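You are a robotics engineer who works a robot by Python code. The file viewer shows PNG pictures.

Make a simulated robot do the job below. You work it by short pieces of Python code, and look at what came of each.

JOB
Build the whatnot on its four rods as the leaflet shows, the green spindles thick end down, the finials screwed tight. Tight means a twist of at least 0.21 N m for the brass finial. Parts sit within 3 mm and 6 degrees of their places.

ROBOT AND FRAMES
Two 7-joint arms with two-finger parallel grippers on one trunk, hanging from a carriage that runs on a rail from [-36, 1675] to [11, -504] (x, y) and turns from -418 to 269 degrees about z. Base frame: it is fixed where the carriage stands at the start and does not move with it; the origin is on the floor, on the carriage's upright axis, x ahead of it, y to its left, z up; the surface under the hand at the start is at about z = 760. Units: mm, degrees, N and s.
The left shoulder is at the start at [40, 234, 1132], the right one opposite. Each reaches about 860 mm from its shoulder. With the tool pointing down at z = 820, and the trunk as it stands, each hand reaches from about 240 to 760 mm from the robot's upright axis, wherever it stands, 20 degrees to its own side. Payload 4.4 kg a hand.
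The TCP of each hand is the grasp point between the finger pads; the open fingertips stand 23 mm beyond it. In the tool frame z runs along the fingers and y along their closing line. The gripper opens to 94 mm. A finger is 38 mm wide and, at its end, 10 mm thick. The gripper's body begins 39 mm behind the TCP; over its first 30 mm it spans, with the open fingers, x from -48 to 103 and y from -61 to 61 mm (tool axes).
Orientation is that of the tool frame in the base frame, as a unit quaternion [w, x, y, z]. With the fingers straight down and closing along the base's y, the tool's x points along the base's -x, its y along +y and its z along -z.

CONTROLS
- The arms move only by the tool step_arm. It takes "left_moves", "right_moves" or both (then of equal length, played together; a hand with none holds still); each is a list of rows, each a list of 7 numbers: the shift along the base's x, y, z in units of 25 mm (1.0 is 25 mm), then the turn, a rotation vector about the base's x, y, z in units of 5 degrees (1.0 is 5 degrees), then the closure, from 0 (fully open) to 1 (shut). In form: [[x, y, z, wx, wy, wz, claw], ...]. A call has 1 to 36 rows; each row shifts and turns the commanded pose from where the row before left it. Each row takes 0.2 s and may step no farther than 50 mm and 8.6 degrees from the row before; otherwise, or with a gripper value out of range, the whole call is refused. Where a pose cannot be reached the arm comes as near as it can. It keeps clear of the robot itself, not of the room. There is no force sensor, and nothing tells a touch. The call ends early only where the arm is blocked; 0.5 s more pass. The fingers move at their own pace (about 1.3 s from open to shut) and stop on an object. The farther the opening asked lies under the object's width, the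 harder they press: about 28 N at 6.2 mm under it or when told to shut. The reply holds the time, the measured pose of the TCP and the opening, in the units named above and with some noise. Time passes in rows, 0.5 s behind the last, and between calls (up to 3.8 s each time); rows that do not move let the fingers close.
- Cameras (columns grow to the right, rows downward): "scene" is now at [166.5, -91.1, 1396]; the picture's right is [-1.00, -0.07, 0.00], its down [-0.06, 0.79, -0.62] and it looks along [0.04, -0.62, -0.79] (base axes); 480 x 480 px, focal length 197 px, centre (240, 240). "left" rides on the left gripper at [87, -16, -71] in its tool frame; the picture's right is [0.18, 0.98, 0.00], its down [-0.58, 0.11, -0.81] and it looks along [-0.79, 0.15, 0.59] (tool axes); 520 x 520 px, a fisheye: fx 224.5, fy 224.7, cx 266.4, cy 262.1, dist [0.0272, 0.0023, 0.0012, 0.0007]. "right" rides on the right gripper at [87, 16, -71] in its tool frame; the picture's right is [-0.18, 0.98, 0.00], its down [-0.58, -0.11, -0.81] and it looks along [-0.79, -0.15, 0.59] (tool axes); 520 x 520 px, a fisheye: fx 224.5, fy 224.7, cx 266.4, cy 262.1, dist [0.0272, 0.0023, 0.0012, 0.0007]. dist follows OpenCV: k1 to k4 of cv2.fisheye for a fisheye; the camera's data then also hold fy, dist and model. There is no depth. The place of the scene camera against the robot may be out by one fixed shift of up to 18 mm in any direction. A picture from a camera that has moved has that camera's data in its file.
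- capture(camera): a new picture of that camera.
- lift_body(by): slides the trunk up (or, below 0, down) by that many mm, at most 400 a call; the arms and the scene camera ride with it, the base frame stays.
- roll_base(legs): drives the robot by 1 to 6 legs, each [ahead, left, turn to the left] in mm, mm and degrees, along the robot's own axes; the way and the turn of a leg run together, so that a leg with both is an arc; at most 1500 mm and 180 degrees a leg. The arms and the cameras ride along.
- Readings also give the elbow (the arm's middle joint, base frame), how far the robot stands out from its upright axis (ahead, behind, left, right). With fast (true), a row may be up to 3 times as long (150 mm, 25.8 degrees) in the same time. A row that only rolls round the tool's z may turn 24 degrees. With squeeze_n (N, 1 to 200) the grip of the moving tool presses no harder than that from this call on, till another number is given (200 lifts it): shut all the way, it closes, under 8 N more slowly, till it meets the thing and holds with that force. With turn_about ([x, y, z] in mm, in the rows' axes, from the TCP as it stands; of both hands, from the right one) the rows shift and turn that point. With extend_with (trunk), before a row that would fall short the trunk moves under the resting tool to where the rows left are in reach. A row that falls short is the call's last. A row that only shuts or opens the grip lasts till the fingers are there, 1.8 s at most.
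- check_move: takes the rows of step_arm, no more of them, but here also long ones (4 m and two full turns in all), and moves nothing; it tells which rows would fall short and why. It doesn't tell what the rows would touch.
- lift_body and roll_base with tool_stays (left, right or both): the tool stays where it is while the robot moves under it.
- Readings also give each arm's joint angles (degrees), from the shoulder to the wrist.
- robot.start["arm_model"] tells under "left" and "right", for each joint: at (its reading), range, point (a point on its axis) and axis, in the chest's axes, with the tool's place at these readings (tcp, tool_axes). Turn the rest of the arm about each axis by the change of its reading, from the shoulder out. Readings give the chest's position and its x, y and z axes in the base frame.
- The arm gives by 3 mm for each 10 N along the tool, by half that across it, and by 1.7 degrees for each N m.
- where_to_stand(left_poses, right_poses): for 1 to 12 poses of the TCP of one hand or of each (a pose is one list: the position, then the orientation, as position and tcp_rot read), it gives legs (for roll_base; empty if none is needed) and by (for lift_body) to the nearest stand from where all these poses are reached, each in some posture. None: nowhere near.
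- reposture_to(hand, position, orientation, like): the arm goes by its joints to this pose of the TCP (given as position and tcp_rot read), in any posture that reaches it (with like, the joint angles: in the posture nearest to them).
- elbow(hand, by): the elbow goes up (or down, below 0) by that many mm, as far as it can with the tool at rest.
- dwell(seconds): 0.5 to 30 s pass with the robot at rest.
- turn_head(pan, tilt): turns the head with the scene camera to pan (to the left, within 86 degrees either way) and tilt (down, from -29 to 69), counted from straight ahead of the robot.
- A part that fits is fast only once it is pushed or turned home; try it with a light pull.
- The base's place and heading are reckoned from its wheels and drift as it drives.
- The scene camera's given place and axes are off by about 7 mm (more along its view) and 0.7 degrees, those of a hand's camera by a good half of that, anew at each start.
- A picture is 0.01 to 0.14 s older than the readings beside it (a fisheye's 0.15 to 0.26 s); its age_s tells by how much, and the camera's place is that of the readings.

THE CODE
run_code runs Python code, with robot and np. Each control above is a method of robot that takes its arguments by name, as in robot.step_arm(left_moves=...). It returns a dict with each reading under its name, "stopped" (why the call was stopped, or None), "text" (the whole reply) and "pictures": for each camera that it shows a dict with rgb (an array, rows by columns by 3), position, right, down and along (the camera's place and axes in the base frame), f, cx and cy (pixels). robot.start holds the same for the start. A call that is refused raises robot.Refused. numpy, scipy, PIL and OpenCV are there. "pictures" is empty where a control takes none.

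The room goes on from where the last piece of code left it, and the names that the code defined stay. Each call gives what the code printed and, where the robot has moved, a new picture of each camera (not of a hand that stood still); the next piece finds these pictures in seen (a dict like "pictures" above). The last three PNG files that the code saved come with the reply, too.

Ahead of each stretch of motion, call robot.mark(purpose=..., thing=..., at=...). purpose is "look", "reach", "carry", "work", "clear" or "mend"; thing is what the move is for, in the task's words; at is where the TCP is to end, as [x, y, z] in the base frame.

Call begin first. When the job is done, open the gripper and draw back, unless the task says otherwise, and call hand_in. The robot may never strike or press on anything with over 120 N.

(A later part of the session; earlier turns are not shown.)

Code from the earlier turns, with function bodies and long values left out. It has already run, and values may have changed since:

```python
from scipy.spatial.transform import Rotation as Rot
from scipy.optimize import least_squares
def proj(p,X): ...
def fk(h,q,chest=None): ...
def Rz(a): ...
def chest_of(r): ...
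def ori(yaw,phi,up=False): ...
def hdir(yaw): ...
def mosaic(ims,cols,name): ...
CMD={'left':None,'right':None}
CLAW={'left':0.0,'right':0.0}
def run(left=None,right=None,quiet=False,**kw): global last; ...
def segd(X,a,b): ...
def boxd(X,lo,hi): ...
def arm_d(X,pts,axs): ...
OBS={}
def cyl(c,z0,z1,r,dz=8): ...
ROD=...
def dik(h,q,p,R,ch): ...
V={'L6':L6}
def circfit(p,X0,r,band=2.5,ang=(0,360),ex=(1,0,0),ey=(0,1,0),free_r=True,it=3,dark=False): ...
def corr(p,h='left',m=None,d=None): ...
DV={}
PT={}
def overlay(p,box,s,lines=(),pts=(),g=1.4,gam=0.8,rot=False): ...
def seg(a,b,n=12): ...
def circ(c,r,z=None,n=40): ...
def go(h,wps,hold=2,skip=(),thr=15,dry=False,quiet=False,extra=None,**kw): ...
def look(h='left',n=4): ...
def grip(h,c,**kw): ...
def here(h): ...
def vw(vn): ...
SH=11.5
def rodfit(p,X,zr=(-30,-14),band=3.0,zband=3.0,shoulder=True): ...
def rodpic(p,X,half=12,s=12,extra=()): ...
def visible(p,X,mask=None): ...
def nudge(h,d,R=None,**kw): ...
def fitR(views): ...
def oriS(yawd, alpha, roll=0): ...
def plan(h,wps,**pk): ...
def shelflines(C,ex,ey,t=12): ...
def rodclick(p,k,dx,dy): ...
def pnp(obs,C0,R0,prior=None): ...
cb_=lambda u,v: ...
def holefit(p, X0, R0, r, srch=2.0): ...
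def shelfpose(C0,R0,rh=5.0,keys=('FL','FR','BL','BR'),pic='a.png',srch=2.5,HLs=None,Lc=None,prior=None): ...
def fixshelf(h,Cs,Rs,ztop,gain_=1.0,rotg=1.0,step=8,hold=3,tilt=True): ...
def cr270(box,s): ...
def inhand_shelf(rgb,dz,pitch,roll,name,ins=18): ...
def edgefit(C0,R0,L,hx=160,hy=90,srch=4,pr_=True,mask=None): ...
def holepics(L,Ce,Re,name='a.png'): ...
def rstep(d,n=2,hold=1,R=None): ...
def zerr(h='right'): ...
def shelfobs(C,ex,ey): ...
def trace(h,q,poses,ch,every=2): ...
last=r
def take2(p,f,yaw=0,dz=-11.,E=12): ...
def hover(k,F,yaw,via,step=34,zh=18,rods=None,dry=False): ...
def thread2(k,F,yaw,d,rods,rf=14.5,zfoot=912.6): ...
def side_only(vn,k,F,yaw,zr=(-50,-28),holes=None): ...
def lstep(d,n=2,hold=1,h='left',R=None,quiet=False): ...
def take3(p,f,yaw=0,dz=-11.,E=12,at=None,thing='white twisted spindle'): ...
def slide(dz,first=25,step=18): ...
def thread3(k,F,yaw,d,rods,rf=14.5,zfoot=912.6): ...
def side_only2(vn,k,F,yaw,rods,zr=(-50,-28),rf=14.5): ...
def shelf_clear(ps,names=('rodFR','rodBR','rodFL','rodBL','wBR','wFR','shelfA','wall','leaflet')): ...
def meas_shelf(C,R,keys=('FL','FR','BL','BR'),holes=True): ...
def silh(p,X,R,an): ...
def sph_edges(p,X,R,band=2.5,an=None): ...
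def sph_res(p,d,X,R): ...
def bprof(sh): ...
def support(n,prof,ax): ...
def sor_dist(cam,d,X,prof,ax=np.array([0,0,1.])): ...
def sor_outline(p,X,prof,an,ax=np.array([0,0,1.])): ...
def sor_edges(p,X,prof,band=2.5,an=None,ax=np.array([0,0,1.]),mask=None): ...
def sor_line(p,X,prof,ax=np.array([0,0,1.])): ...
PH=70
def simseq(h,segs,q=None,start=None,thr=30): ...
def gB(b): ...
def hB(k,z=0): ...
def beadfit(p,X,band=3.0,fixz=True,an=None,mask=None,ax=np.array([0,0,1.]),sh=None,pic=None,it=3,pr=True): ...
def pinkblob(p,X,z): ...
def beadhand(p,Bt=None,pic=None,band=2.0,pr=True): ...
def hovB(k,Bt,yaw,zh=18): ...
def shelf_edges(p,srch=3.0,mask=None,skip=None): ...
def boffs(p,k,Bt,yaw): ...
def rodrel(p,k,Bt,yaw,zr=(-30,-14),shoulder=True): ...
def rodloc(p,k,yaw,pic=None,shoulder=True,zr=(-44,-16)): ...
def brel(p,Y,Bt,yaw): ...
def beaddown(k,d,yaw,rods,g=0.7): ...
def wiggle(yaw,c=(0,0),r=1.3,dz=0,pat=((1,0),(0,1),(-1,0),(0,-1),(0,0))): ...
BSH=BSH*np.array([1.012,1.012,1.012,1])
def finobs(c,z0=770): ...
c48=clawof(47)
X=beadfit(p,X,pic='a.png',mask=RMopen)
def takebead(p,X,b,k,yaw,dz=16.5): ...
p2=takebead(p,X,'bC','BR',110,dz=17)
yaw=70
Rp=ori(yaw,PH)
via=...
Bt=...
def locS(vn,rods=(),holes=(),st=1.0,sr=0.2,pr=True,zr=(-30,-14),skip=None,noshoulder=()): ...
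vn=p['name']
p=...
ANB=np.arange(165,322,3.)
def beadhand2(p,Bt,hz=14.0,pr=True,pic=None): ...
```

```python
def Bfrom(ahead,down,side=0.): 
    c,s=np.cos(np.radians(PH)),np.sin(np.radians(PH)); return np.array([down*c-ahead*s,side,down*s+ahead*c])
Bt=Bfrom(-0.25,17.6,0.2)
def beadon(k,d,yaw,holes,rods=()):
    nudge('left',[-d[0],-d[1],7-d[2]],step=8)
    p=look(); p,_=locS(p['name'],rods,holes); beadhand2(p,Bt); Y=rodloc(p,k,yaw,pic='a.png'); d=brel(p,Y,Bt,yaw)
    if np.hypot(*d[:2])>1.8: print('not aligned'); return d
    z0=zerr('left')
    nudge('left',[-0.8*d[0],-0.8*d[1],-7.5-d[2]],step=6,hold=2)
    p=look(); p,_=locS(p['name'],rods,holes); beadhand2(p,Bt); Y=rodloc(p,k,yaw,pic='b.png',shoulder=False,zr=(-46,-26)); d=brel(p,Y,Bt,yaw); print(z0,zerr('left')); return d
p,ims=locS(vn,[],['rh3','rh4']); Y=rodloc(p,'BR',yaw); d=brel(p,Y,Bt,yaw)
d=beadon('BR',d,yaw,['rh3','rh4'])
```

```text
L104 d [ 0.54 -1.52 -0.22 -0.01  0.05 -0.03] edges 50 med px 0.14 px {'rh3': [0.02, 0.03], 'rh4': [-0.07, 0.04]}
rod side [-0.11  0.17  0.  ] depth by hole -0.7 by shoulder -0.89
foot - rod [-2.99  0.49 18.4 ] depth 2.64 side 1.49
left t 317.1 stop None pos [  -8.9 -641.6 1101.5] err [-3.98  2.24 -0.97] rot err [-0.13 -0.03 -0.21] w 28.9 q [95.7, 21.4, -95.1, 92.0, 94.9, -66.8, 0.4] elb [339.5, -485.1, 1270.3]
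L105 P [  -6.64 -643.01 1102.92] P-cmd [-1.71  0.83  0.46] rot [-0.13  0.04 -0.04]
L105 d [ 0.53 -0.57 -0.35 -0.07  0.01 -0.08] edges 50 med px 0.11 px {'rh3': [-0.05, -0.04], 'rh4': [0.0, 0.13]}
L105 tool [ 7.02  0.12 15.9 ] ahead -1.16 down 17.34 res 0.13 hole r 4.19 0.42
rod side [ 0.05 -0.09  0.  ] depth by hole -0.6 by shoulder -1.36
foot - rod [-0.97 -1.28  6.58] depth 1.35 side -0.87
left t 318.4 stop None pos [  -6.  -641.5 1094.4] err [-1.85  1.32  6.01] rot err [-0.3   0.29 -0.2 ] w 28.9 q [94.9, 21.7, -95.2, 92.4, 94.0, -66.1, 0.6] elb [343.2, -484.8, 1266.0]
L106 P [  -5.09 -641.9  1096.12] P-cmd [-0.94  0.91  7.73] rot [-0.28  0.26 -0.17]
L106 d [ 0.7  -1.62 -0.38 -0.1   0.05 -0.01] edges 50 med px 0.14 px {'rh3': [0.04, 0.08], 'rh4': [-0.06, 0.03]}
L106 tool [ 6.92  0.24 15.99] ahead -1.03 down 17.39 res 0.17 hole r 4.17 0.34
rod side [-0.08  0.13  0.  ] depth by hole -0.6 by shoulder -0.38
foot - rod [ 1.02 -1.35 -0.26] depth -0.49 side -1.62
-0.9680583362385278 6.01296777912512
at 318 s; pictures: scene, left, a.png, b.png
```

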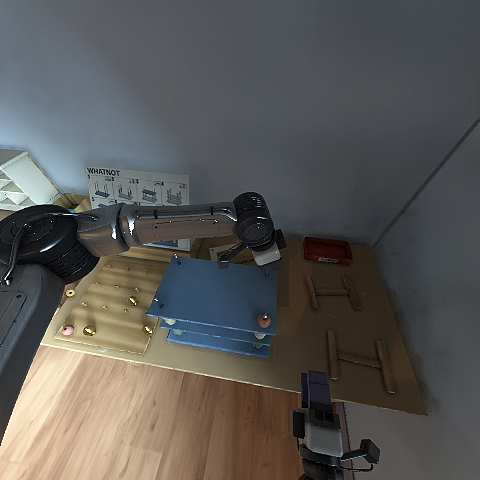

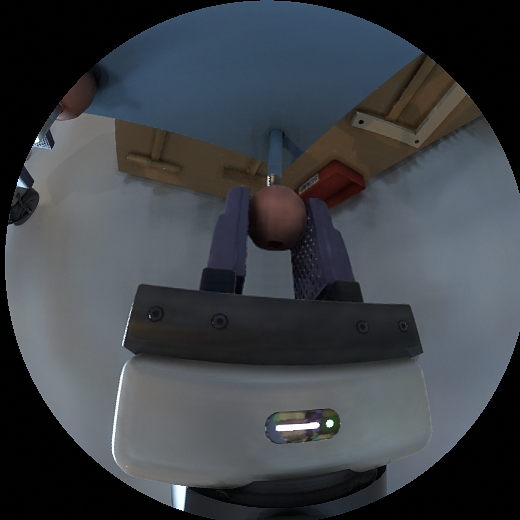

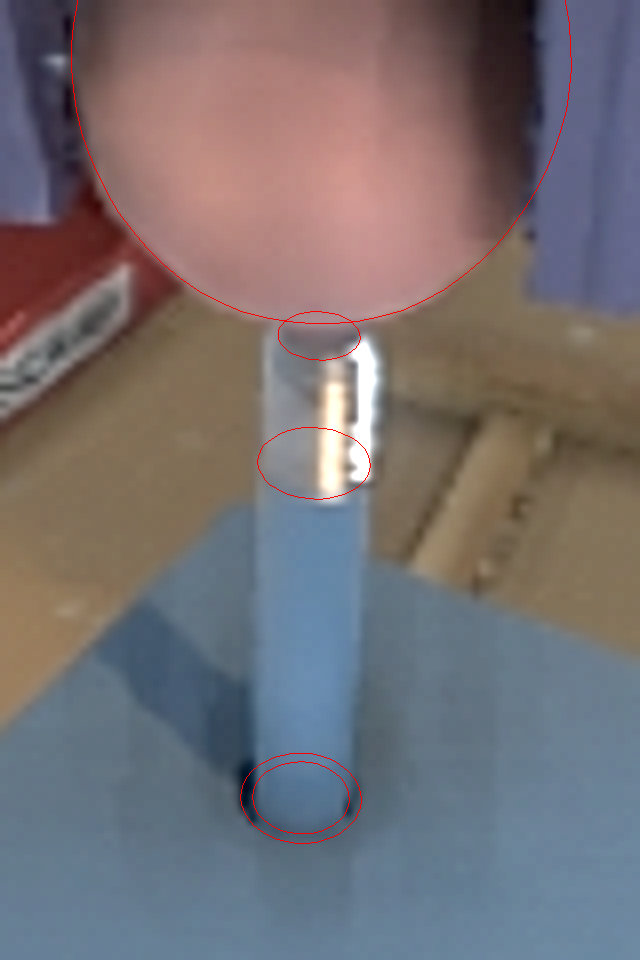

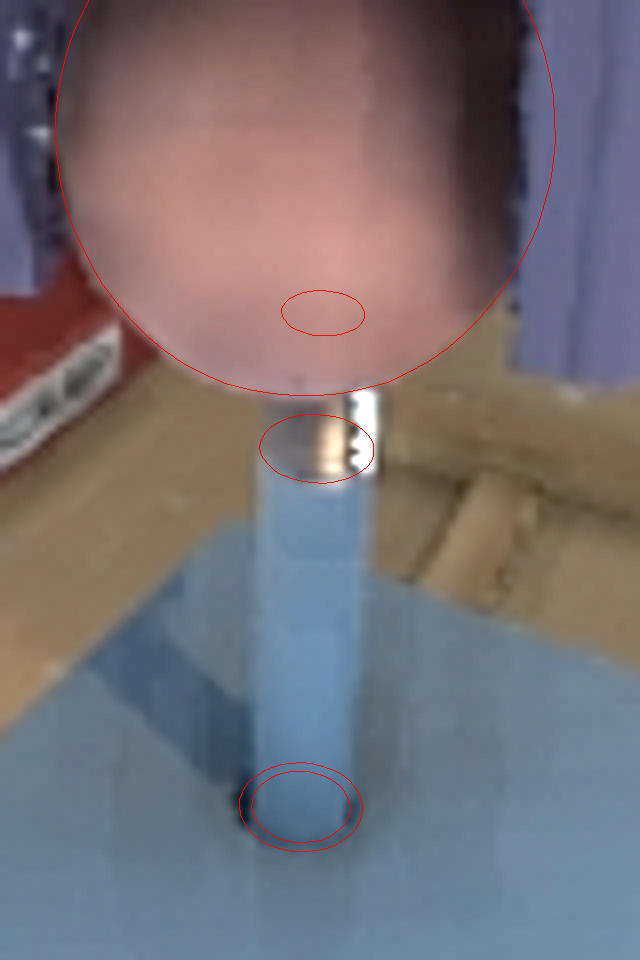

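```python
robot.mark(purpose='mend',thing='pink bead',at=[float(x) for x in here('left')])
s=1.2*hdir(yaw+90); p0,R0=CMD['left']
run(left=[(p0+[0,0,8],R0,1.0),(p0+s+[0,0,10.5],R0,1.0),(p0+s+[0,0,10.5],R0,1.0),(p0+s+[0,0,10.5],R0,1.0)])
def bmeas(k,holes,rods=(),zr=(-46,-26),shoulder=False,pic='a.png'):
    p=look(); p,_=locS(p['name'],rods,holes); beadhand2(p,Bt); Y=rodloc(p,k,yaw,pic=pic,shoulder=shoulder,zr=zr); d=brel(p,Y,Bt,yaw); print('zerr',zerr('left')); return p,d
p,d=bmeas('BR',['rh3','rh4'],zr=(-44,-16),shoulder=True)
```

```text
left t 319.3 stop None pos [  -6.9 -638.9 1099.9] err [-2.34  2.79  1.01] rot err [-0.24 -0.05 -0.19] w 28.9 q [95.2, 21.7, -95.0, 92.7, 94.2, -66.7, 0.9] elb [341.4, -484.5, 1268.6]
L107 P [  -6.93 -639.62 1099.34] P-cmd [-2.38  2.07  0.45] rot [-0.17  0.1  -0.11]
L107 d [ 1.92 -1.87 -1.02 -0.08 -0.06 -0.06] edges 49 med px 0.13 px {'rh3': [0.04, 0.04], 'rh4': [-0.06, 0.04]}
L107 tool [ 6.89  0.19 15.98] ahead -1.01 down 17.37 res 0.14 hole r 4.17 0.37
rod side [-0.05  0.09  0.  ] depth by hole -0.6 by shoulder -0.98
foot - rod [0.34 0.69 2.32] depth -0.56 side 0.53
zerr 1.0129677791251197
at 319 s; pictures: scene, left, a.png
```

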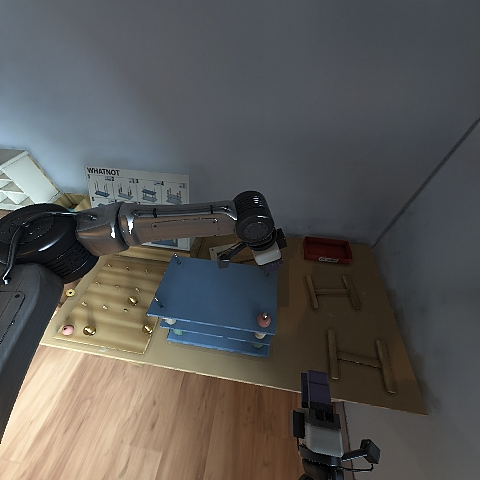

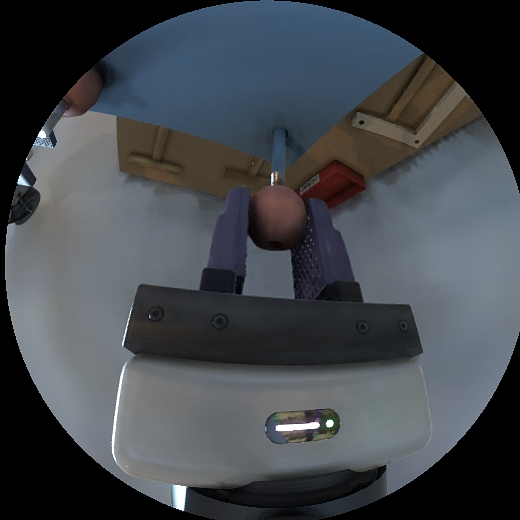

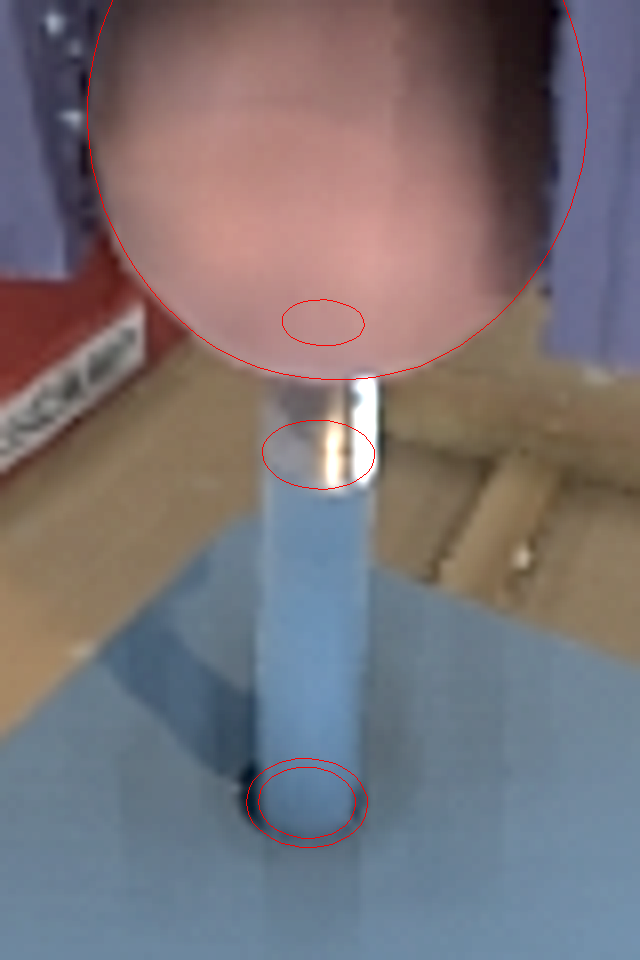

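```python
robot.mark(purpose='carry',thing='pink bead',at=[float(ROD['BR'][0]),float(ROD['BR'][1]),1046.])
s=0.4*hdir(yaw); lstep([s[0],s[1],-7.5],n=2,hold=2)
p,d=bmeas('BR',['rh3','rh4'])
```

```text
left t 320.2 stop None pos [  -6.8 -639.5 1091.1] err [-1.87  2.33 -0.29] rot err [-0.13 -0.03 -0.21] w 28.9 q [94.5, 21.6, -95.3, 92.6, 93.5, -66.1, 1.0] elb [339.8, -486.0, 1261.2]
L108 P [  -7.63 -639.08 1091.29] P-cmd [-2.7   2.75 -0.1 ] rot [-0.18  0.05 -0.15]
L108 d [ 1.33 -2.52 -0.5  -0.07  0.   -0.02] edges 50 med px 0.16 px {'rh3': [0.03, -0.01], 'rh4': [-0.07, 0.08]}
L108 tool [ 7.04  0.19 15.74] ahead -1.23 down 17.2 res 0.17 hole r 4.18 0.35
rod side [-0.16  0.26  0.  ] depth by hole -0.4 by shoulder 2.52
foot - rod [-0.56  0.57 -5.21] depth 0.33 side 0.73
zerr -0.2870322208750622
at 320 s; pictures: scene, left, a.png
```

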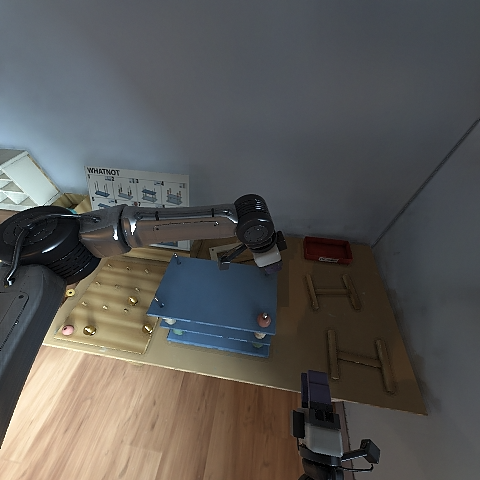

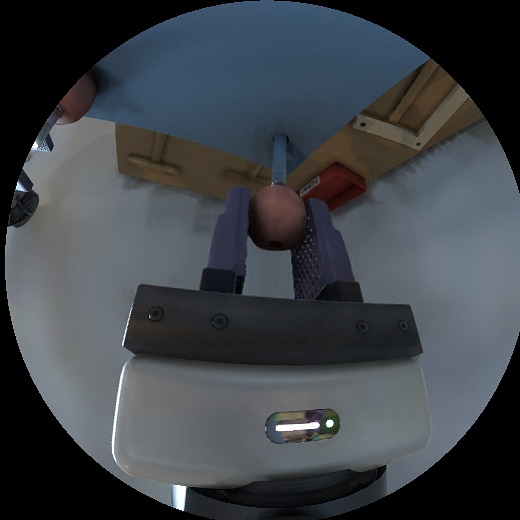

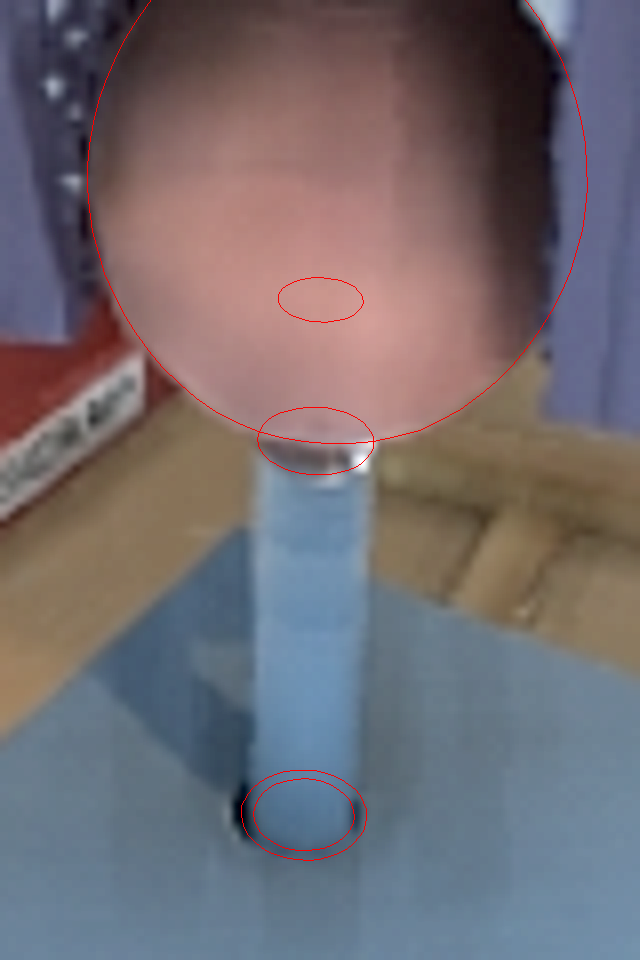

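```python
s=-0.7*hdir(yaw+90)-0.2*hdir(yaw); lstep([s[0],s[1],-4.3],n=1,hold=2)
p,d=bmeas('BR',['rh3','rh4'],zr=(-47,-32))
c=-0.7*d[:2] if np.hypot(*d[:2])>0.35 else np.zeros(2)
p0,R0=CMD['left']; c=np.r_[c,0]; dz=-15.8-d[2]
run(left=[(p0+c+[0,0,-1],R0,1.0),(p0+c+[0,0,dz],R0,1.0),(p0+c+[0,0,dz],R0,1.0),(p0+c+[0,0,dz],R0,1.0)])
p,d=bmeas('BR',['rh3','rh4'],zr=(-47,-36))
```

```text
left t 320.9 stop None pos [  -6.9 -640.5 1086.2] err [-2.4   1.91 -0.89] rot err [-0.13 -0.03 -0.21] w 28.9 q [94.0, 21.5, -95.4, 92.3, 93.1, -65.9, 0.8] elb [341.7, -487.7, 1258.9]
L109 P [  -7.67 -640.63 1086.19] P-cmd [-3.16  1.79 -0.9 ] rot [-0.16  0.01 -0.11]
L109 d [ 0.95 -2.61 -0.24 -0.04  0.02  0.08] edges 50 med px 0.12 px {'rh3': [0.03, -0.0], 'rh4': [-0.05, 0.14]}
L109 tool [ 7.15  0.11 15.62] ahead -1.37 down 17.12 res 0.12 hole r 4.12 0.3
rod side [0. 0. 0.] depth by hole -0.5 by shoulder -2.8
foot - rod [ -1.21  -0.84 -10.04] depth 1.42 side -0.38
zerr -0.8870322208749712
left t 321.8 stop None pos [  -7.2 -638.9 1083. ] err [-3.54  2.93  1.67] rot err [-0.19  0.19 -0.33] w 28.9 q [93.7, 21.8, -95.5, 92.7, 92.7, -65.5, 0.9] elb [346.1, -485.5, 1255.7]
L110 P [  -6.55 -639.88 1084.09] P-cmd [-2.89  1.94  2.76] rot [-0.18  0.24 -0.14]
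L110 d [ 1.09 -2.19 -0.61 -0.14  0.08 -0.02] edges 48 med px 0.15 px {'rh3': [-0.04, 0.03], 'rh4': [-0.0, 0.11]}
L110 tool [ 6.86  0.22 16.  ] ahead -0.97 down 17.38 res 0.13 hole r 4.26 0.31
rod side [-0.08  0.13  0.  ] depth by hole -0.7 by shoulder 2.84
foot - rod [ -0.13   0.06 -12.52] depth 0.11 side 0.1
zerr 1.6692184326782353
at 322 s; pictures: scene, left, a.png
```

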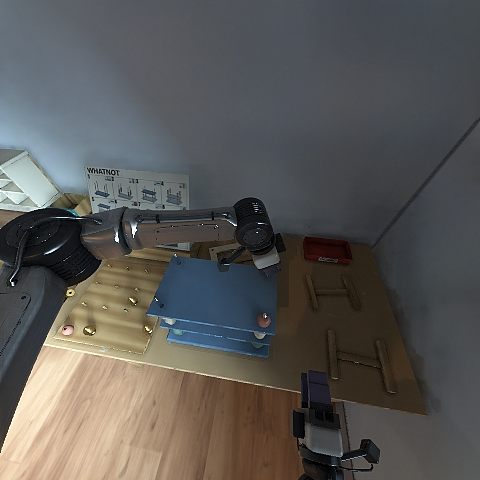

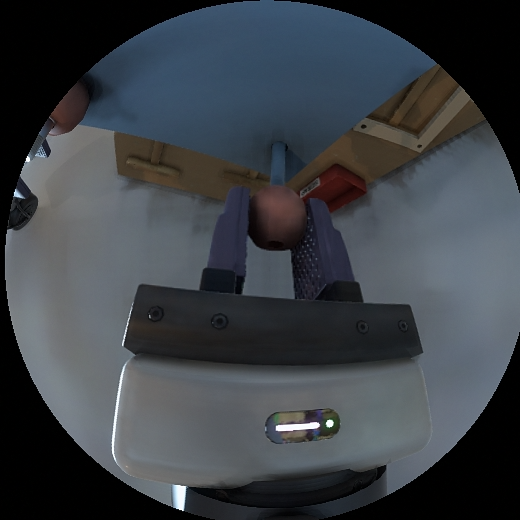

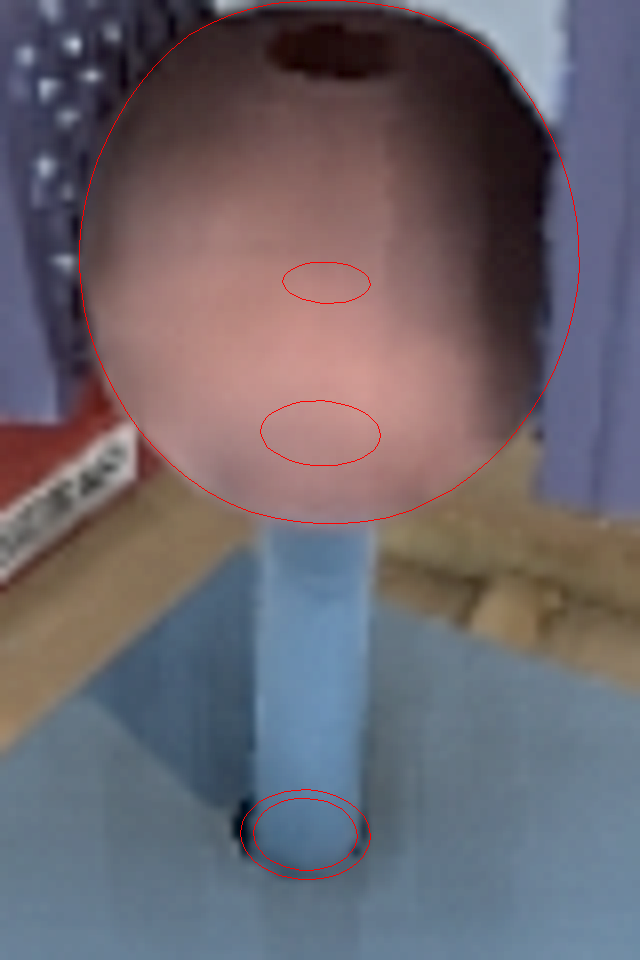

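```python
s=0.6*hdir(yaw)-0.1*hdir(yaw+90); p0,R0=CMD['left']
run(left=[(p0+s+[0,0,4.5],R0,1.0),(p0+s+[0,0,4.5],R0,1.0),(p0+s+[0,0,-1],R0,1.0),(p0+s+[0,0,-1],R0,1.0),(p0+s+[0,0,-1],R0,1.0)])
p,d=bmeas('BR',['rh3','rh4'],zr=(-47,-36))
```

```text
left t 322.9 stop None pos [  -7.3 -639.1 1083. ] err [-3.11  3.02  2.67] rot err [-0.28  0.17 -0.2 ] w 28.9 q [94.4, 21.6, -96.4, 92.6, 93.4, -64.9, 0.9] elb [340.5, -485.2, 1257.8]
L111 P [  -6.24 -640.22 1083.93] P-cmd [-2.05  1.9   3.6 ] rot [-0.23  0.05 -0.26]
L111 d [ 0.75 -1.94 -0.37 -0.04  0.1   0.11] edges 48 med px 0.13 px {'rh3': [-0.0, 0.04], 'rh4': [-0.03, 0.11]}
L111 tool [ 6.95  0.16 15.8 ] ahead -1.13 down 17.23 res 0.11 hole r 4.23 0.35
rod side [-0.05  0.09  0.  ] depth by hole -0.7 by shoulder 2.96
foot - rod [ -0.14   0.03 -12.44] depth 0.12 side 0.07
zerr 2.6692184326782353
at 323 s; pictures: scene, a.png
```

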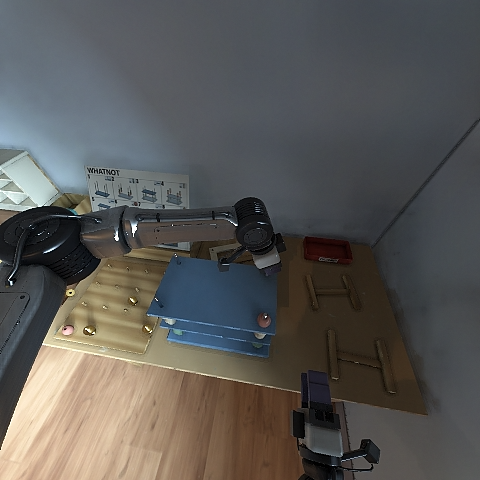

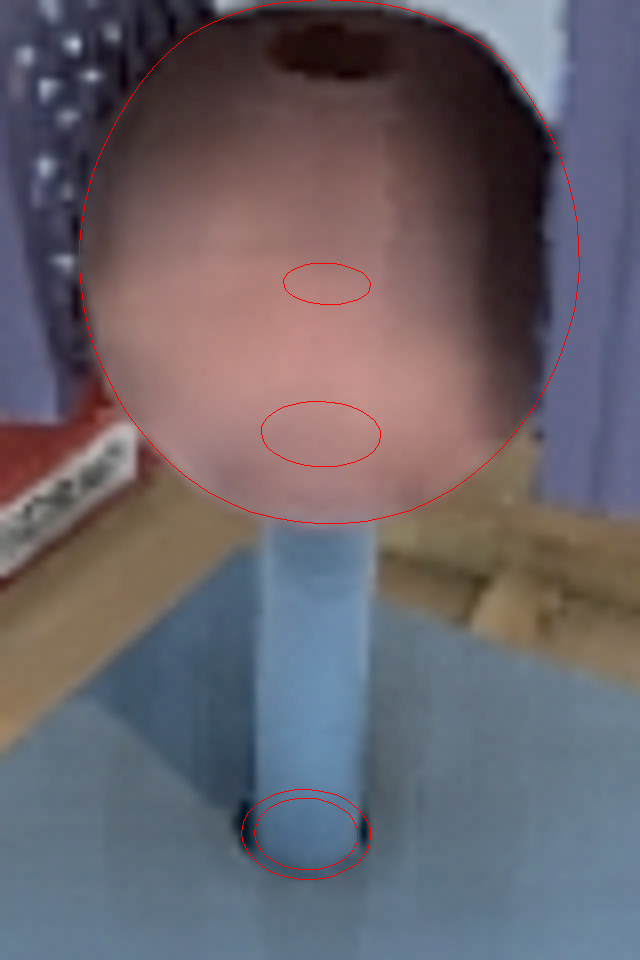

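```python
def twist(dyaw,d,n=4,hold=2,first=None):
    global yaw
    p0,R0=CMD['left']; c=p0+R0@Bt; ps=[]
    if first is not None: p0=p0+first; c=c+first; ps.append((p0,R0,CLAW['left']))
    for i in range(1,n+1):
        R=Rz(-dyaw*i/n)@R0; ps.append((c+np.array(d)*i/n-R@Bt,R,CLAW['left']))
    yaw+=dyaw
    return run(left=ps+[ps[-1]]*hold)
print(np.abs(Rz(-10)@ori(70,70)-ori(80,70)).max())
twist(-10,0.7*hdir(yaw)+[0,0,-0.8],n=5,first=np.array([0,0,1.8]))
p,d=bmeas('BR',['rh3','rh4'],zr=(-47,-36))
```

```text
1.1102230246251565e-16
left t 324.6 stop None pos [  -7.7 -640.2 1080.2] err [-2.84  2.22 -1.13] rot err [ 0.14  0.4  -0.63] w 28.9 q [94.8, 21.5, -97.3, 93.8, 90.0, -64.4, 12.9] elb [340.9, -485.1, 1263.7]
L112 P [  -6.79 -641.12 1080.26] P-cmd [-1.93  1.3  -1.07] rot [ 0.19  0.37 -0.36]
L112 d [ 0.51 -1.59  0.11 -0.11 -0.01 -0.16] edges 46 med px 0.24 px {'rh3': [-0.33, 0.13], 'rh4': [0.2, 0.06]}
L112 tool [ 6.59  0.37 16.41] ahead -0.58 down 17.68 res 0.15 hole r 3.65 0.4
rod side [-0.23  0.27  0.  ] depth by hole -1.2 by shoulder -0.31
foot - rod [ -1.13  -0.95 -15.62] depth 1.45 side -0.26
zerr -1.1307815673217192
at 325 s; pictures: scene, left, a.png
```

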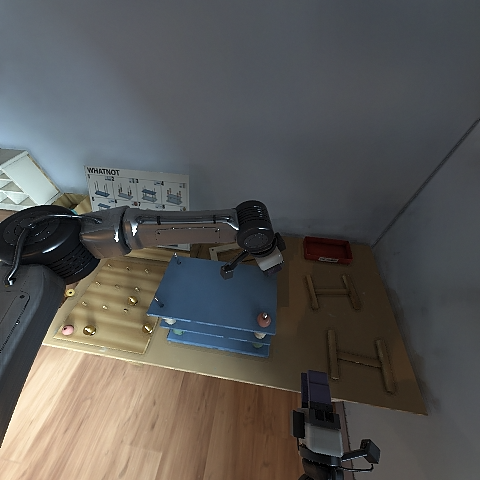

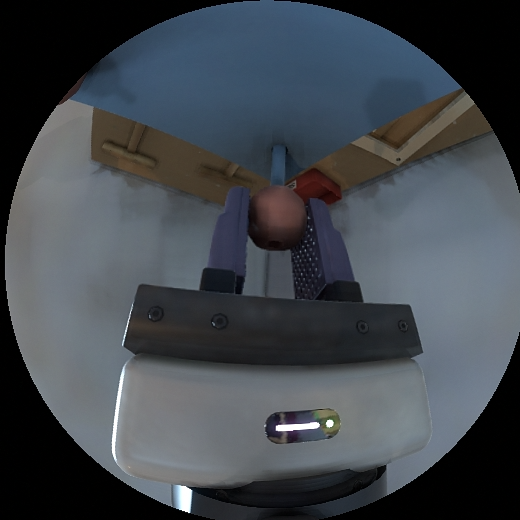

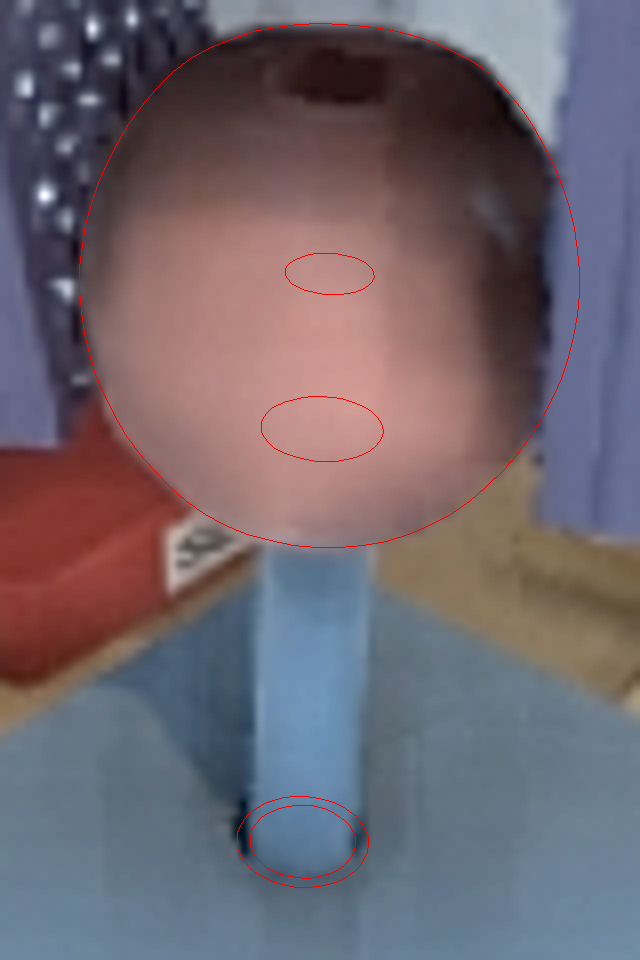

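```python
s=-0.5*hdir(yaw)
nudge('left',[s[0],s[1],-33.2],step=13,hold=1)
print(zerr('left')); OBS['bBR']=cyl(ROD['BR'],1014,1043,16)
h0=here('left')
for ya in (45,60,75):
    Ra=ori(ya,PH); yb=60
    w1=[(h0+[0,0,62],None,c48,20),(np.array([150,-690,1125.]),ori(75,PH)),(np.array([320,-730,1110.]),Ra),(np.array([325,-732,950.]),Ra),(gB('bB')+[0,0,55],Ra),(gB('bB')+[0,0,32],Ra,None,15)]
    simseq('left',[('toB',w1+[(gB('bB'),Ra)],['bB','tray','bBR','table'],47),
      ('B>BL',[(gB('bB')+[0,0,45],Ra),(np.array([325,-732,950.]),Ra),(np.array([315,-715,1100.]),Ra),(hB('BL')+[15,-15,12],ori(yb,PH)),(hB('BL'),None),(hB('BL',-68),None)],['bB','rodBL','shelfB','tray','table'],31)],thr=40)
X=OBS['leaflet']; print(X[(X[:,0]<305)][:60:4])
```

```text
left t 325.8 stop None pos [  -8.2 -640.  1047.5] err [-3.77  2.17 -0.63] rot err [ 0.12  0.4  -0.74] w 28.9 q [93.1, 21.3, -99.8, 93.7, 88.0, -61.3, 13.3] elb [342.5, -488.1, 1247.2]
-0.6307815673217192
toB rows 24 ik err 0.0 q end [ 67.  36. -99.  54.  98. -43. -31.] elbow [ 425. -423. 1102.] close: [((3.3, 23), ('body', 'leaflet')), ((6.2, 20), ('finger', 'leaflet')), ((13.0, 20), ('wrist', 'shelfB')), ((15.3, 21), ('body', 'shelfA')), ((15.3, 23), ('box', 'leaflet')), ((15.7, 0), ('finger', 'shelfB')), ((17.6, 18), ('body', 'shelfB')), ((19.5, 0), ('finger', 'rodBR')), ((19.7, 23), ('finger', 'base')), ((20.0, 23), ('body', 'base')), ((22.9, 23), ('wrist', 'shelfA')), ((29.4, 0), ('finger', 'wBR')), ((29.9, 23), ('cam', 'pegs')), ((31.9, 0), ('body', 'rodBR')), ((35.3, 22), ('flange', 'shelfA')), ((36.1, 21), ('wrist', 'wBL')), ((36.3, 21), ('body', 'gBL')), ((36.5, 20), ('fore', 'shelfB')), ((36.5, 21), ('body', 'wBL')), ((36.7, 20), ('flange', 'shelfB')), ((38.6, 19), ('finger', 'shelfA')), ((39.5, 23), ('flange', 'leaflet'))]
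B>BL rows 16 ik err 0.0 q end [ 92.  55. -99. 102.  94. -63. -13.] elbow [ 521. -370. 1238.] close: [((7.8, 0), ('body', 'leaflet')), ((13.1, 0), ('finger', 'leaflet')), ((15.1, 15), ('finger', 'wBL')), ((15.5, 1), ('body', 'shelfA')), ((22.6, 0), ('box', 'leaflet')), ((28.6, 0), ('finger', 'base')), ((31.7, 0), ('wrist', 'shelfA')), ((35.3, 0), ('flange', 'shelfA')), ((35.4, 0), ('body', 'base')), ((36.2, 0), ('wrist', 'wBL')), ((36.3, 0), ('body', 'gBL')), ((36.7, 1), ('body', 'wBL'))]
toB rows 24 ik err 0.0 q end [ 66.  34. -95.  49. 105. -49. -53.] elbow [ 415. -426. 1095.] close: [((-2.9, 23), ('body', 'leaflet')), ((7.1, 20), ('finger', 'leaflet')), ((15.3, 23), ('box', 'leaflet')), ((15.7, 0), ('finger', 'shelfB')), ((19.5, 0), ('finger', 'rodBR')), ((21.9, 18), ('body', 'shelfB')), ((21.9, 20), ('body', 'shelfA')), ((24.4, 23), ('finger', 'base')), ((26.6, 23), ('body', 'base')), ((27.3, 20), ('wrist', 'shelfB')), ((29.4, 0), ('finger', 'wBR')), ((31.9, 0), ('body', 'rodBR')), ((32.6, 23), ('cam', 'pegs')), ((34.5, 23), ('flange', 'leaflet')), ((36.8, 23), ('wrist', 'shelfA'))]
B>BL rows 15 ik err 0.0 q end [ 92.  55. -98. 102.  94. -64. -13.] elbow [ 521. -370. 1237.] close: [((3.8, 0), ('body', 'leaflet')), ((12.9, 0), ('finger', 'leaflet')), ((15.1, 14), ('finger', 'wBL')), ((21.9, 0), ('body', 'shelfA')), ((23.4, 0), ('box', 'leaflet')), ((32.4, 0), ('finger', 'base')), ((39.4, 0), ('flange', 'leaflet'))]
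toB rows 24 ik err 0.0 q end [ 65.  31. -93.  42. 109. -56. -73.] elbow [ 398. -433. 1089.] close: [((-4.1, 23), ('body', 'leaflet')), ((9.6, 21), ('finger', 'leaflet')), ((15.7, 0), ('finger', 'shelfB')), ((17.3, 23), ('box', 'leaflet')), ((19.5, 0), ('finger', 'rodBR')), ((22.1, 17), ('body', 'shelfB')), ((23.1, 20), ('body', 'shelfA')), ((25.0, 22), ('finger', 'base')), ((25.3, 23), ('cam', 'pegs')), ((28.5, 23), ('flange', 'leaflet')), ((29.4, 0), ('finger', 'wBR')), ((31.9, 0), ('body', 'rodBR')), ((32.2, 23), ('body', 'base')), ((39.7, 20), ('body', 'gBL'))]
B>BL rows 16 ik err 0.0 q end [ 92.  55. -98. 102.  94. -64. -13.] elbow [ 521. -370. 1236.] close: [((-0.2, 0), ('body', 'leaflet')), ((15.1, 15), ('finger', 'wBL')), ((17.6, 0), ('finger', 'leaflet')), ((23.0, 1), ('body', 'shelfA')), ((25.8, 0), ('box', 'leaflet')), ((33.0, 0), ('finger', 'base')), ((34.4, 0), ('flange', 'leaflet')), ((39.8, 0), ('body', 'gBL'))]
[[ 303.   -789.    845.  ]
 [ 303.   -820.37  900.16]
 [ 303.   -851.74  955.32]
 [ 303.   -883.11 1010.47]
 [ 303.   -914.47 1065.63]
 [ 303.   -788.    760.  ]
 [ 303.   -788.    808.  ]]
at 326 s; pictures: scene, left
```

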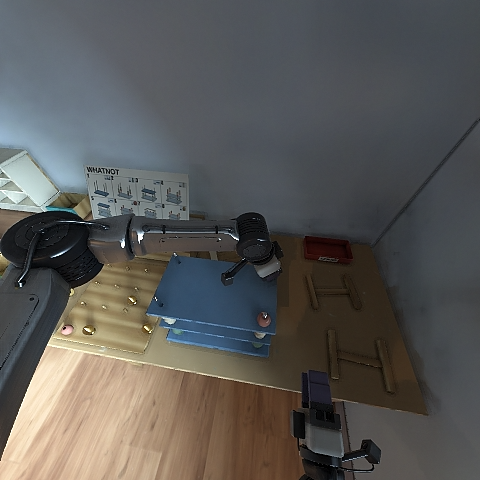

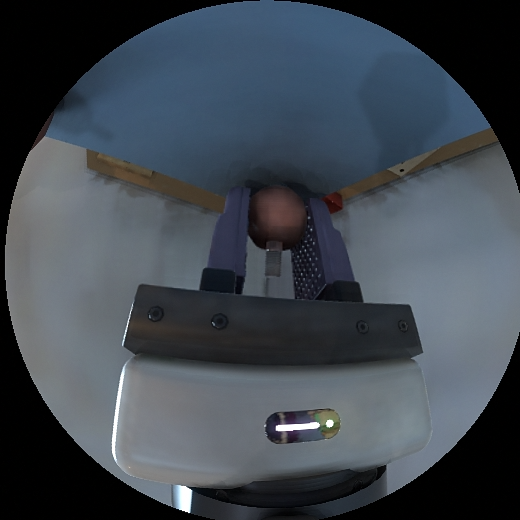

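```python
def boxlines(P,R,lo,hi):
    c=np.array([[x,y,z] for x in(lo[0],hi[0]) for y in(lo[1],hi[1]) for z in(lo[2],hi[2])],float)@R.T+P
    return [seg(c[i],c[j],6) for i in range(8) for j in range(i+1,8) if bin(i^j).count('1')==1]
pq=vw('R86'); pl=vw('L83')
u,v=proj(pq,pl['P']+pl['R']@[0,0,-50])
overlay(pq,(0,150,180,330),6,boxlines(pl['P'],pl['R'],[-27,-58,-97],[27,58,-39]),g=1.8).save('a.png')
ims=[]
for vn in ['L83','L11','L49','L102']:
    p_=vw(vn); X=np.array([320,-785,800.]); u,v=proj(p_,X); hw=int(110*224/np.linalg.norm(X-p_['position']))
    ims.append(overlay(p_,(u-hw,v-hw,u+hw,v+hw),300/hw,boxlines(np.zeros(3),np.eye(3),[303,-900,760],[420,-788,845]),g=1.6,rot=True).resize((600,600)))
mosaic(ims,2,'b.png')
```

```text
at 326 s; pictures: a.png, b.png
```

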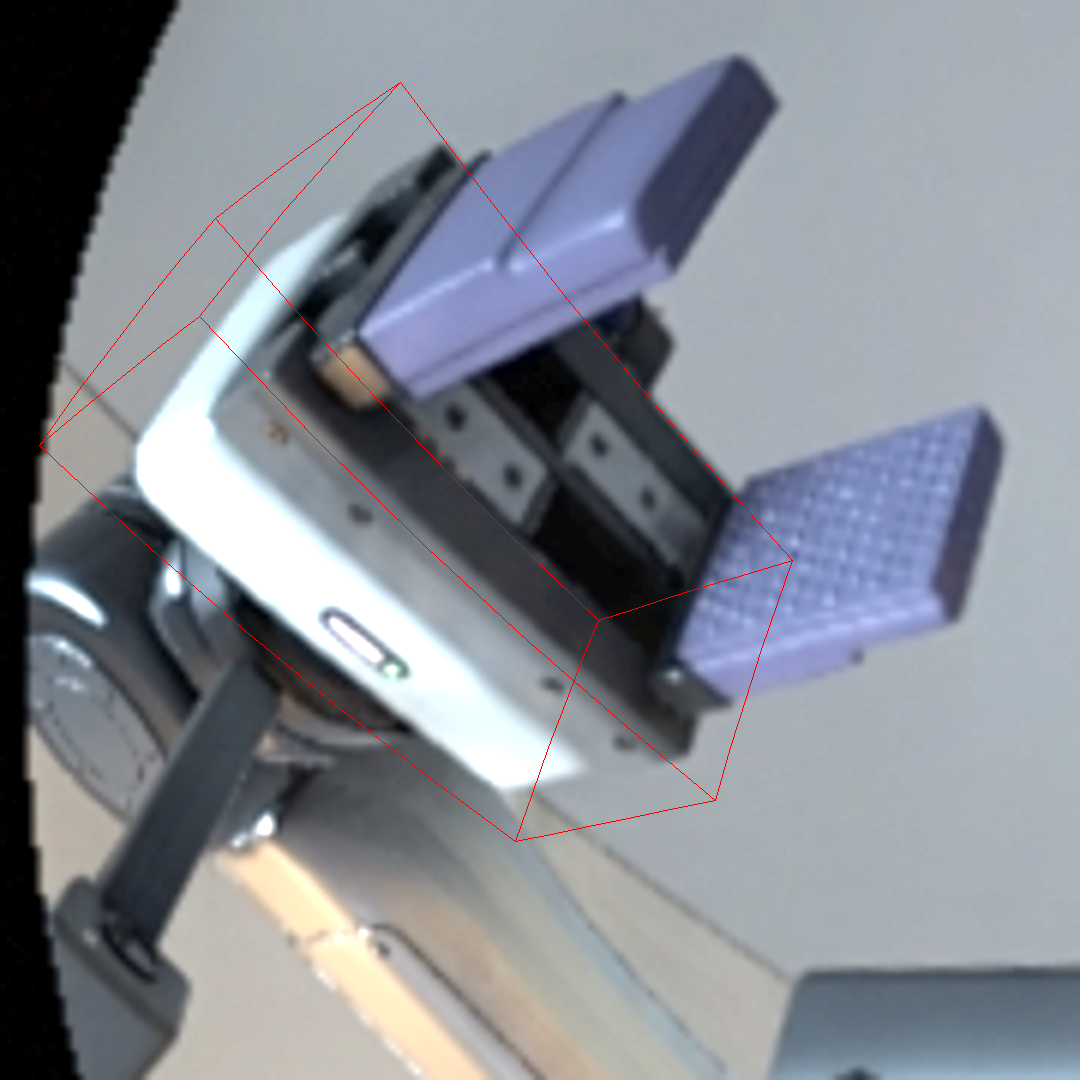

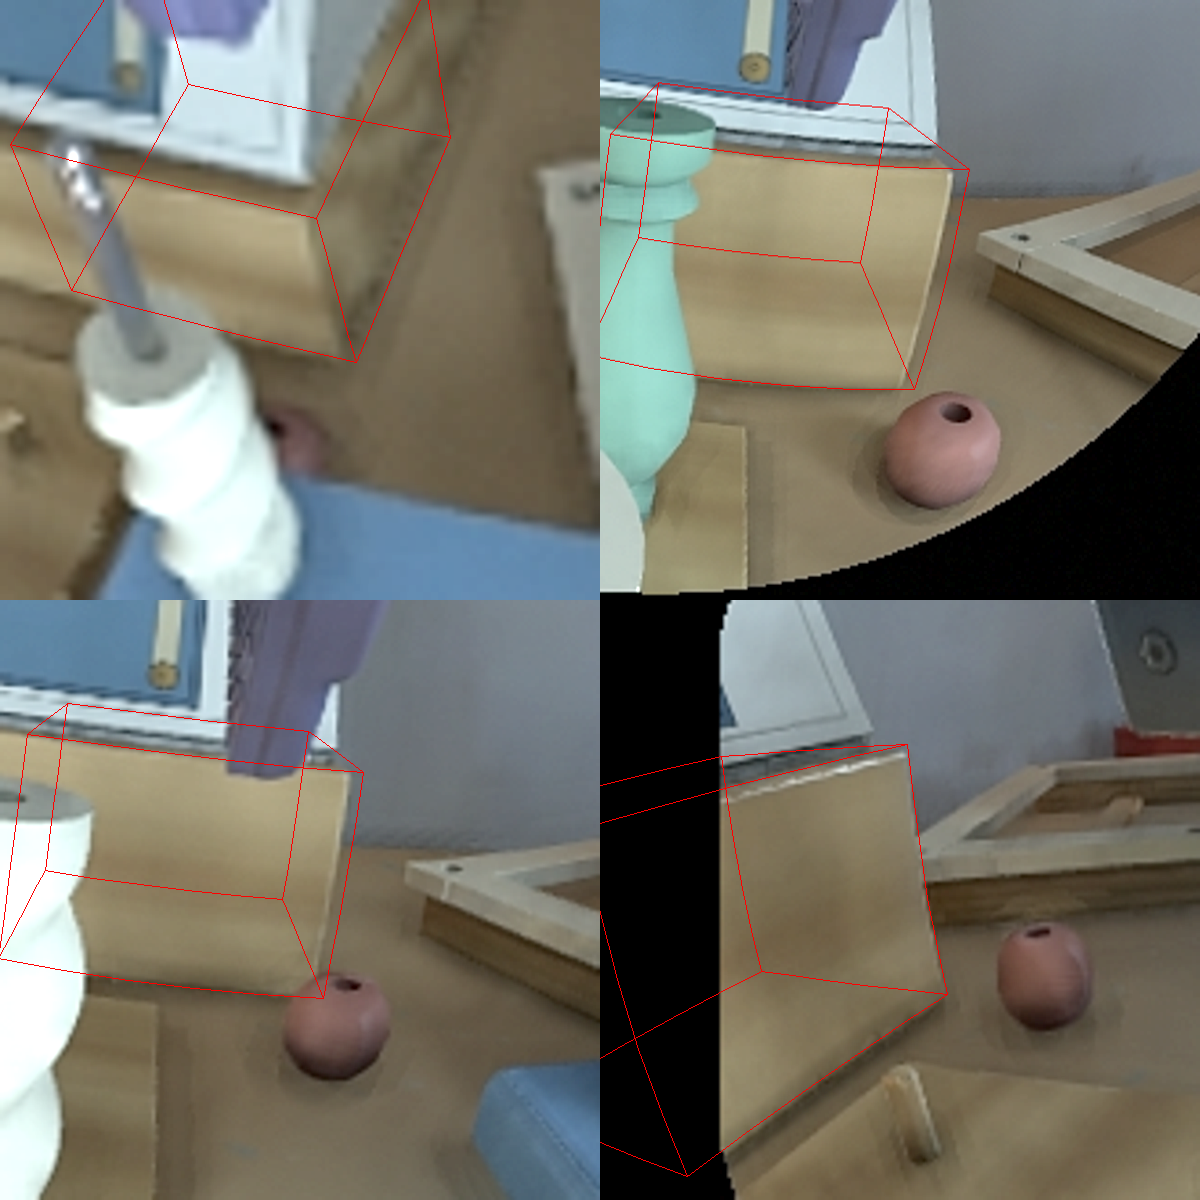

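```python
def hand_d(h,X,p,R,w):
    L=(X-p)@R; s=-1 if h=='left' else 1
    Lc=(L-np.array([95,16*s,-79]))@Rot.from_euler('y',-53,degrees=True).as_matrix()
    return {'finger':np.minimum(boxd(L,[-19,w/2,-39],[19,w/2+13,23]),boxd(L,[-19,-w/2-13,-39],[19,-w/2,23])),
     'body':boxd(L,[-27,-49,-97],[27,49,-39]),'box':boxd(L,[-48,-32,-97],[-25,32,-53]),
     'flange':np.maximum(np.hypot(L[:,0],L[:,1])-38,np.abs(L[:,2]+113)-18),
     'cam':boxd(Lc,[-14,-14,-14],[14,14,14]),'bracket':segd(L,np.array([30,5*s,-98.]),np.array([85,16*s,-83.]))-8}
OBS['lstand']=np.array([[x,-787,z] for x in np.arange(305,460,5) for z in np.arange(760,846,5)]+[[305,y,z] for y in np.arange(-860,-787,5) for z in np.arange(760,846,5)],float)
ch=chest_of(last); q0=np.array([66,34,-95,49,105,-49,-53.])
names=['lstand','leaflet','shelfA','shelfB','base','gBL','wBL','rodBL','pegs','rail','f1','f2']; XX=np.vstack([OBS[k] for k in names]); idx=np.concatenate([[i]*len(OBS[k]) for i,k in enumerate(names)])
for ph in (70,62):
  for ya in (30,40,50,60,70,80,90):
    R=ori(ya,ph); out={}
    for dz in (0,30,60,100,150):
        P=gB('bB')+[0,0,dz]+max(0,dz-30)*0.25*np.array([1,0,0]); q,e=dik('left',q0,P,R,ch); _,_,pts,axs=fk('left',q,ch)
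        D=hand_d('left',XX,P,R,44); D.update(arm_d(XX,pts,axs))
        for part,dd in D.items():
            j=dd.argmin(); key=(part,names[idx[j]])
            if dd[j]<out.get(key,(25,))[0]: out[key]=(round(float(dd[j]),1),dz)
    print(ph,ya,sorted([(v,k) for k,v in out.items()])[:4])
```

```text
70 30 [((5.0, 60), ('wrist', 'shelfB')), ((9.1, 0), ('wrist', 'shelfA')), ((9.3, 0), ('finger', 'lstand')), ((12.7, 30), ('body', 'shelfA'))]
70 40 [((6.9, 60), ('finger', 'lstand')), ((8.5, 0), ('body', 'lstand')), ((14.1, 0), ('box', 'lstand')), ((14.5, 30), ('wrist', 'shelfB'))]
70 50 [((4.2, 0), ('body', 'lstand')), ((5.7, 0), ('finger', 'lstand')), ((13.8, 0), ('box', 'lstand')), ((15.6, 30), ('body', 'leaflet'))]
70 60 [((1.5, 0), ('body', 'lstand')), ((5.9, 60), ('finger', 'lstand')), ((14.1, 0), ('box', 'lstand')), ((14.4, 30), ('body', 'leaflet'))]
70 70 [((0.0, 0), ('body', 'lstand')), ((7.5, 60), ('finger', 'lstand')), ((11.6, 30), ('body', 'leaflet')), ((15.2, 0), ('box', 'lstand'))]
70 80 [((-0.9, 0), ('body', 'lstand')), ((10.9, 60), ('finger', 'lstand')), ((16.6, 0), ('box', 'lstand'))]
70 90 [((0.0, 0), ('body', 'lstand')), ((14.0, 0), ('finger', 'lstand')), ((17.5, 0), ('box', 'lstand')), ((19.3, 60), ('body', 'leaflet'))]
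62 30 [((7.7, 60), ('finger', 'lstand')), ((8.9, 0), ('wrist', 'shelfA')), ((11.6, 60), ('wrist', 'shelfB')), ((12.5, 0), ('body', 'base'))]
62 40 [((5.5, 30), ('finger', 'lstand')), ((11.6, 0), ('cam', 'pegs')), ((13.5, 0), ('body', 'lstand')), ((20.8, 0), ('wrist', 'shelfA'))]
62 50 [((4.6, 60), ('finger', 'lstand')), ((8.4, 0), ('body', 'lstand')), ((11.3, 0), ('cam', 'pegs')), ((19.9, 0), ('box', 'lstand'))]
62 60 [((4.5, 0), ('body', 'lstand')), ((5.0, 30), ('finger', 'lstand')), ((16.4, 30), ('body', 'leaflet')), ((19.3, 0), ('box', 'lstand'))]
62 70 [((1.7, 0), ('body', 'lstand')), ((6.7, 60), ('finger', 'lstand')), ((18.5, 0), ('cam', 'pegs')), ((18.9, 0), ('box', 'lstand'))]
62 80 [((0.5, 0), ('body', 'lstand')), ((10.9, 60), ('finger', 'lstand')), ((15.3, 0), ('cam', 'pegs')), ((18.4, 0), ('box', 'lstand'))]
62 90 [((0.0, 0), ('body', 'lstand')), ((14.0, 0), ('finger', 'lstand')), ((16.8, 60), ('body', 'leaflet')), ((17.5, 0), ('box', 'lstand'))]
at 326 s; pictures: none, as the robot has not moved
```

```python
for ph in (70,66):
  for ya in (32,35,38,41):
    R=ori(ya,ph); out={}
    for dz,ox,oy in ((0,0,0),(15,2,1),(32,5,3),(60,12,5),(100,22,5),(150,30,5),(220,35,5)):
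        P=gB('bB')+[ox,oy,dz]-1.5*hdir(ya); q,e=dik('left',q0,P,R,ch); _,_,pts,axs=fk('left',q,ch)
        D=hand_d('left',XX,P,R,43); D.update(arm_d(XX,pts,axs))
        for part,dd in D.items():
            j=dd.argmin(); key=(part,names[idx[j]])
            if dd[j]<out.get(key,(25,))[0]: out[key]=(round(float(dd[j]),1),dz)
    print(ph,ya,sorted([(v,k) for k,v in out.items()])[:5])
```

```text
70 32 [((9.7, 60), ('wrist', 'shelfB')), ((10.4, 0), ('finger', 'lstand')), ((11.0, 0), ('wrist', 'shelfA')), ((14.4, 0), ('body', 'lstand')), ((15.7, 0), ('box', 'lstand'))]
70 35 [((9.4, 0), ('finger', 'lstand')), ((12.4, 0), ('body', 'lstand')), ((12.6, 60), ('wrist', 'shelfB')), ((13.8, 0), ('wrist', 'shelfA')), ((15.4, 0), ('box', 'lstand'))]
70 38 [((8.8, 0), ('finger', 'lstand')), ((10.7, 0), ('body', 'lstand')), ((14.9, 0), ('box', 'lstand')), ((15.1, 32), ('wrist', 'shelfB')), ((16.6, 0), ('wrist', 'shelfA'))]
70 41 [((8.2, 0), ('finger', 'lstand')), ((9.1, 0), ('body', 'lstand')), ((14.7, 0), ('box', 'lstand')), ((17.6, 32), ('wrist', 'shelfB')), ((19.4, 0), ('wrist', 'shelfA'))]
66 32 [((9.8, 0), ('finger', 'lstand')), ((10.5, 0), ('wrist', 'shelfA')), ((13.4, 60), ('wrist', 'shelfB')), ((15.7, 0), ('body', 'base')), ((17.1, 32), ('body', 'shelfA'))]
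66 35 [((8.8, 0), ('finger', 'lstand')), ((13.8, 0), ('wrist', 'shelfA')), ((15.2, 0), ('body', 'lstand')), ((16.5, 60), ('wrist', 'shelfB')), ((19.1, 0), ('box', 'lstand'))]
66 38 [((8.4, 0), ('finger', 'lstand')), ((13.3, 0), ('body', 'lstand')), ((17.1, 0), ('wrist', 'shelfA')), ((18.7, 0), ('box', 'lstand')), ((19.5, 60), ('wrist', 'shelfB'))]
66 41 [((7.7, 0), ('finger', 'lstand')), ((11.6, 0), ('body', 'lstand')), ((18.3, 0), ('box', 'lstand')), ((20.4, 0), ('wrist', 'shelfA')), ((20.6, 0), ('cam', 'pegs'))]
at 326 s; pictures: none, as the robot has not moved
```

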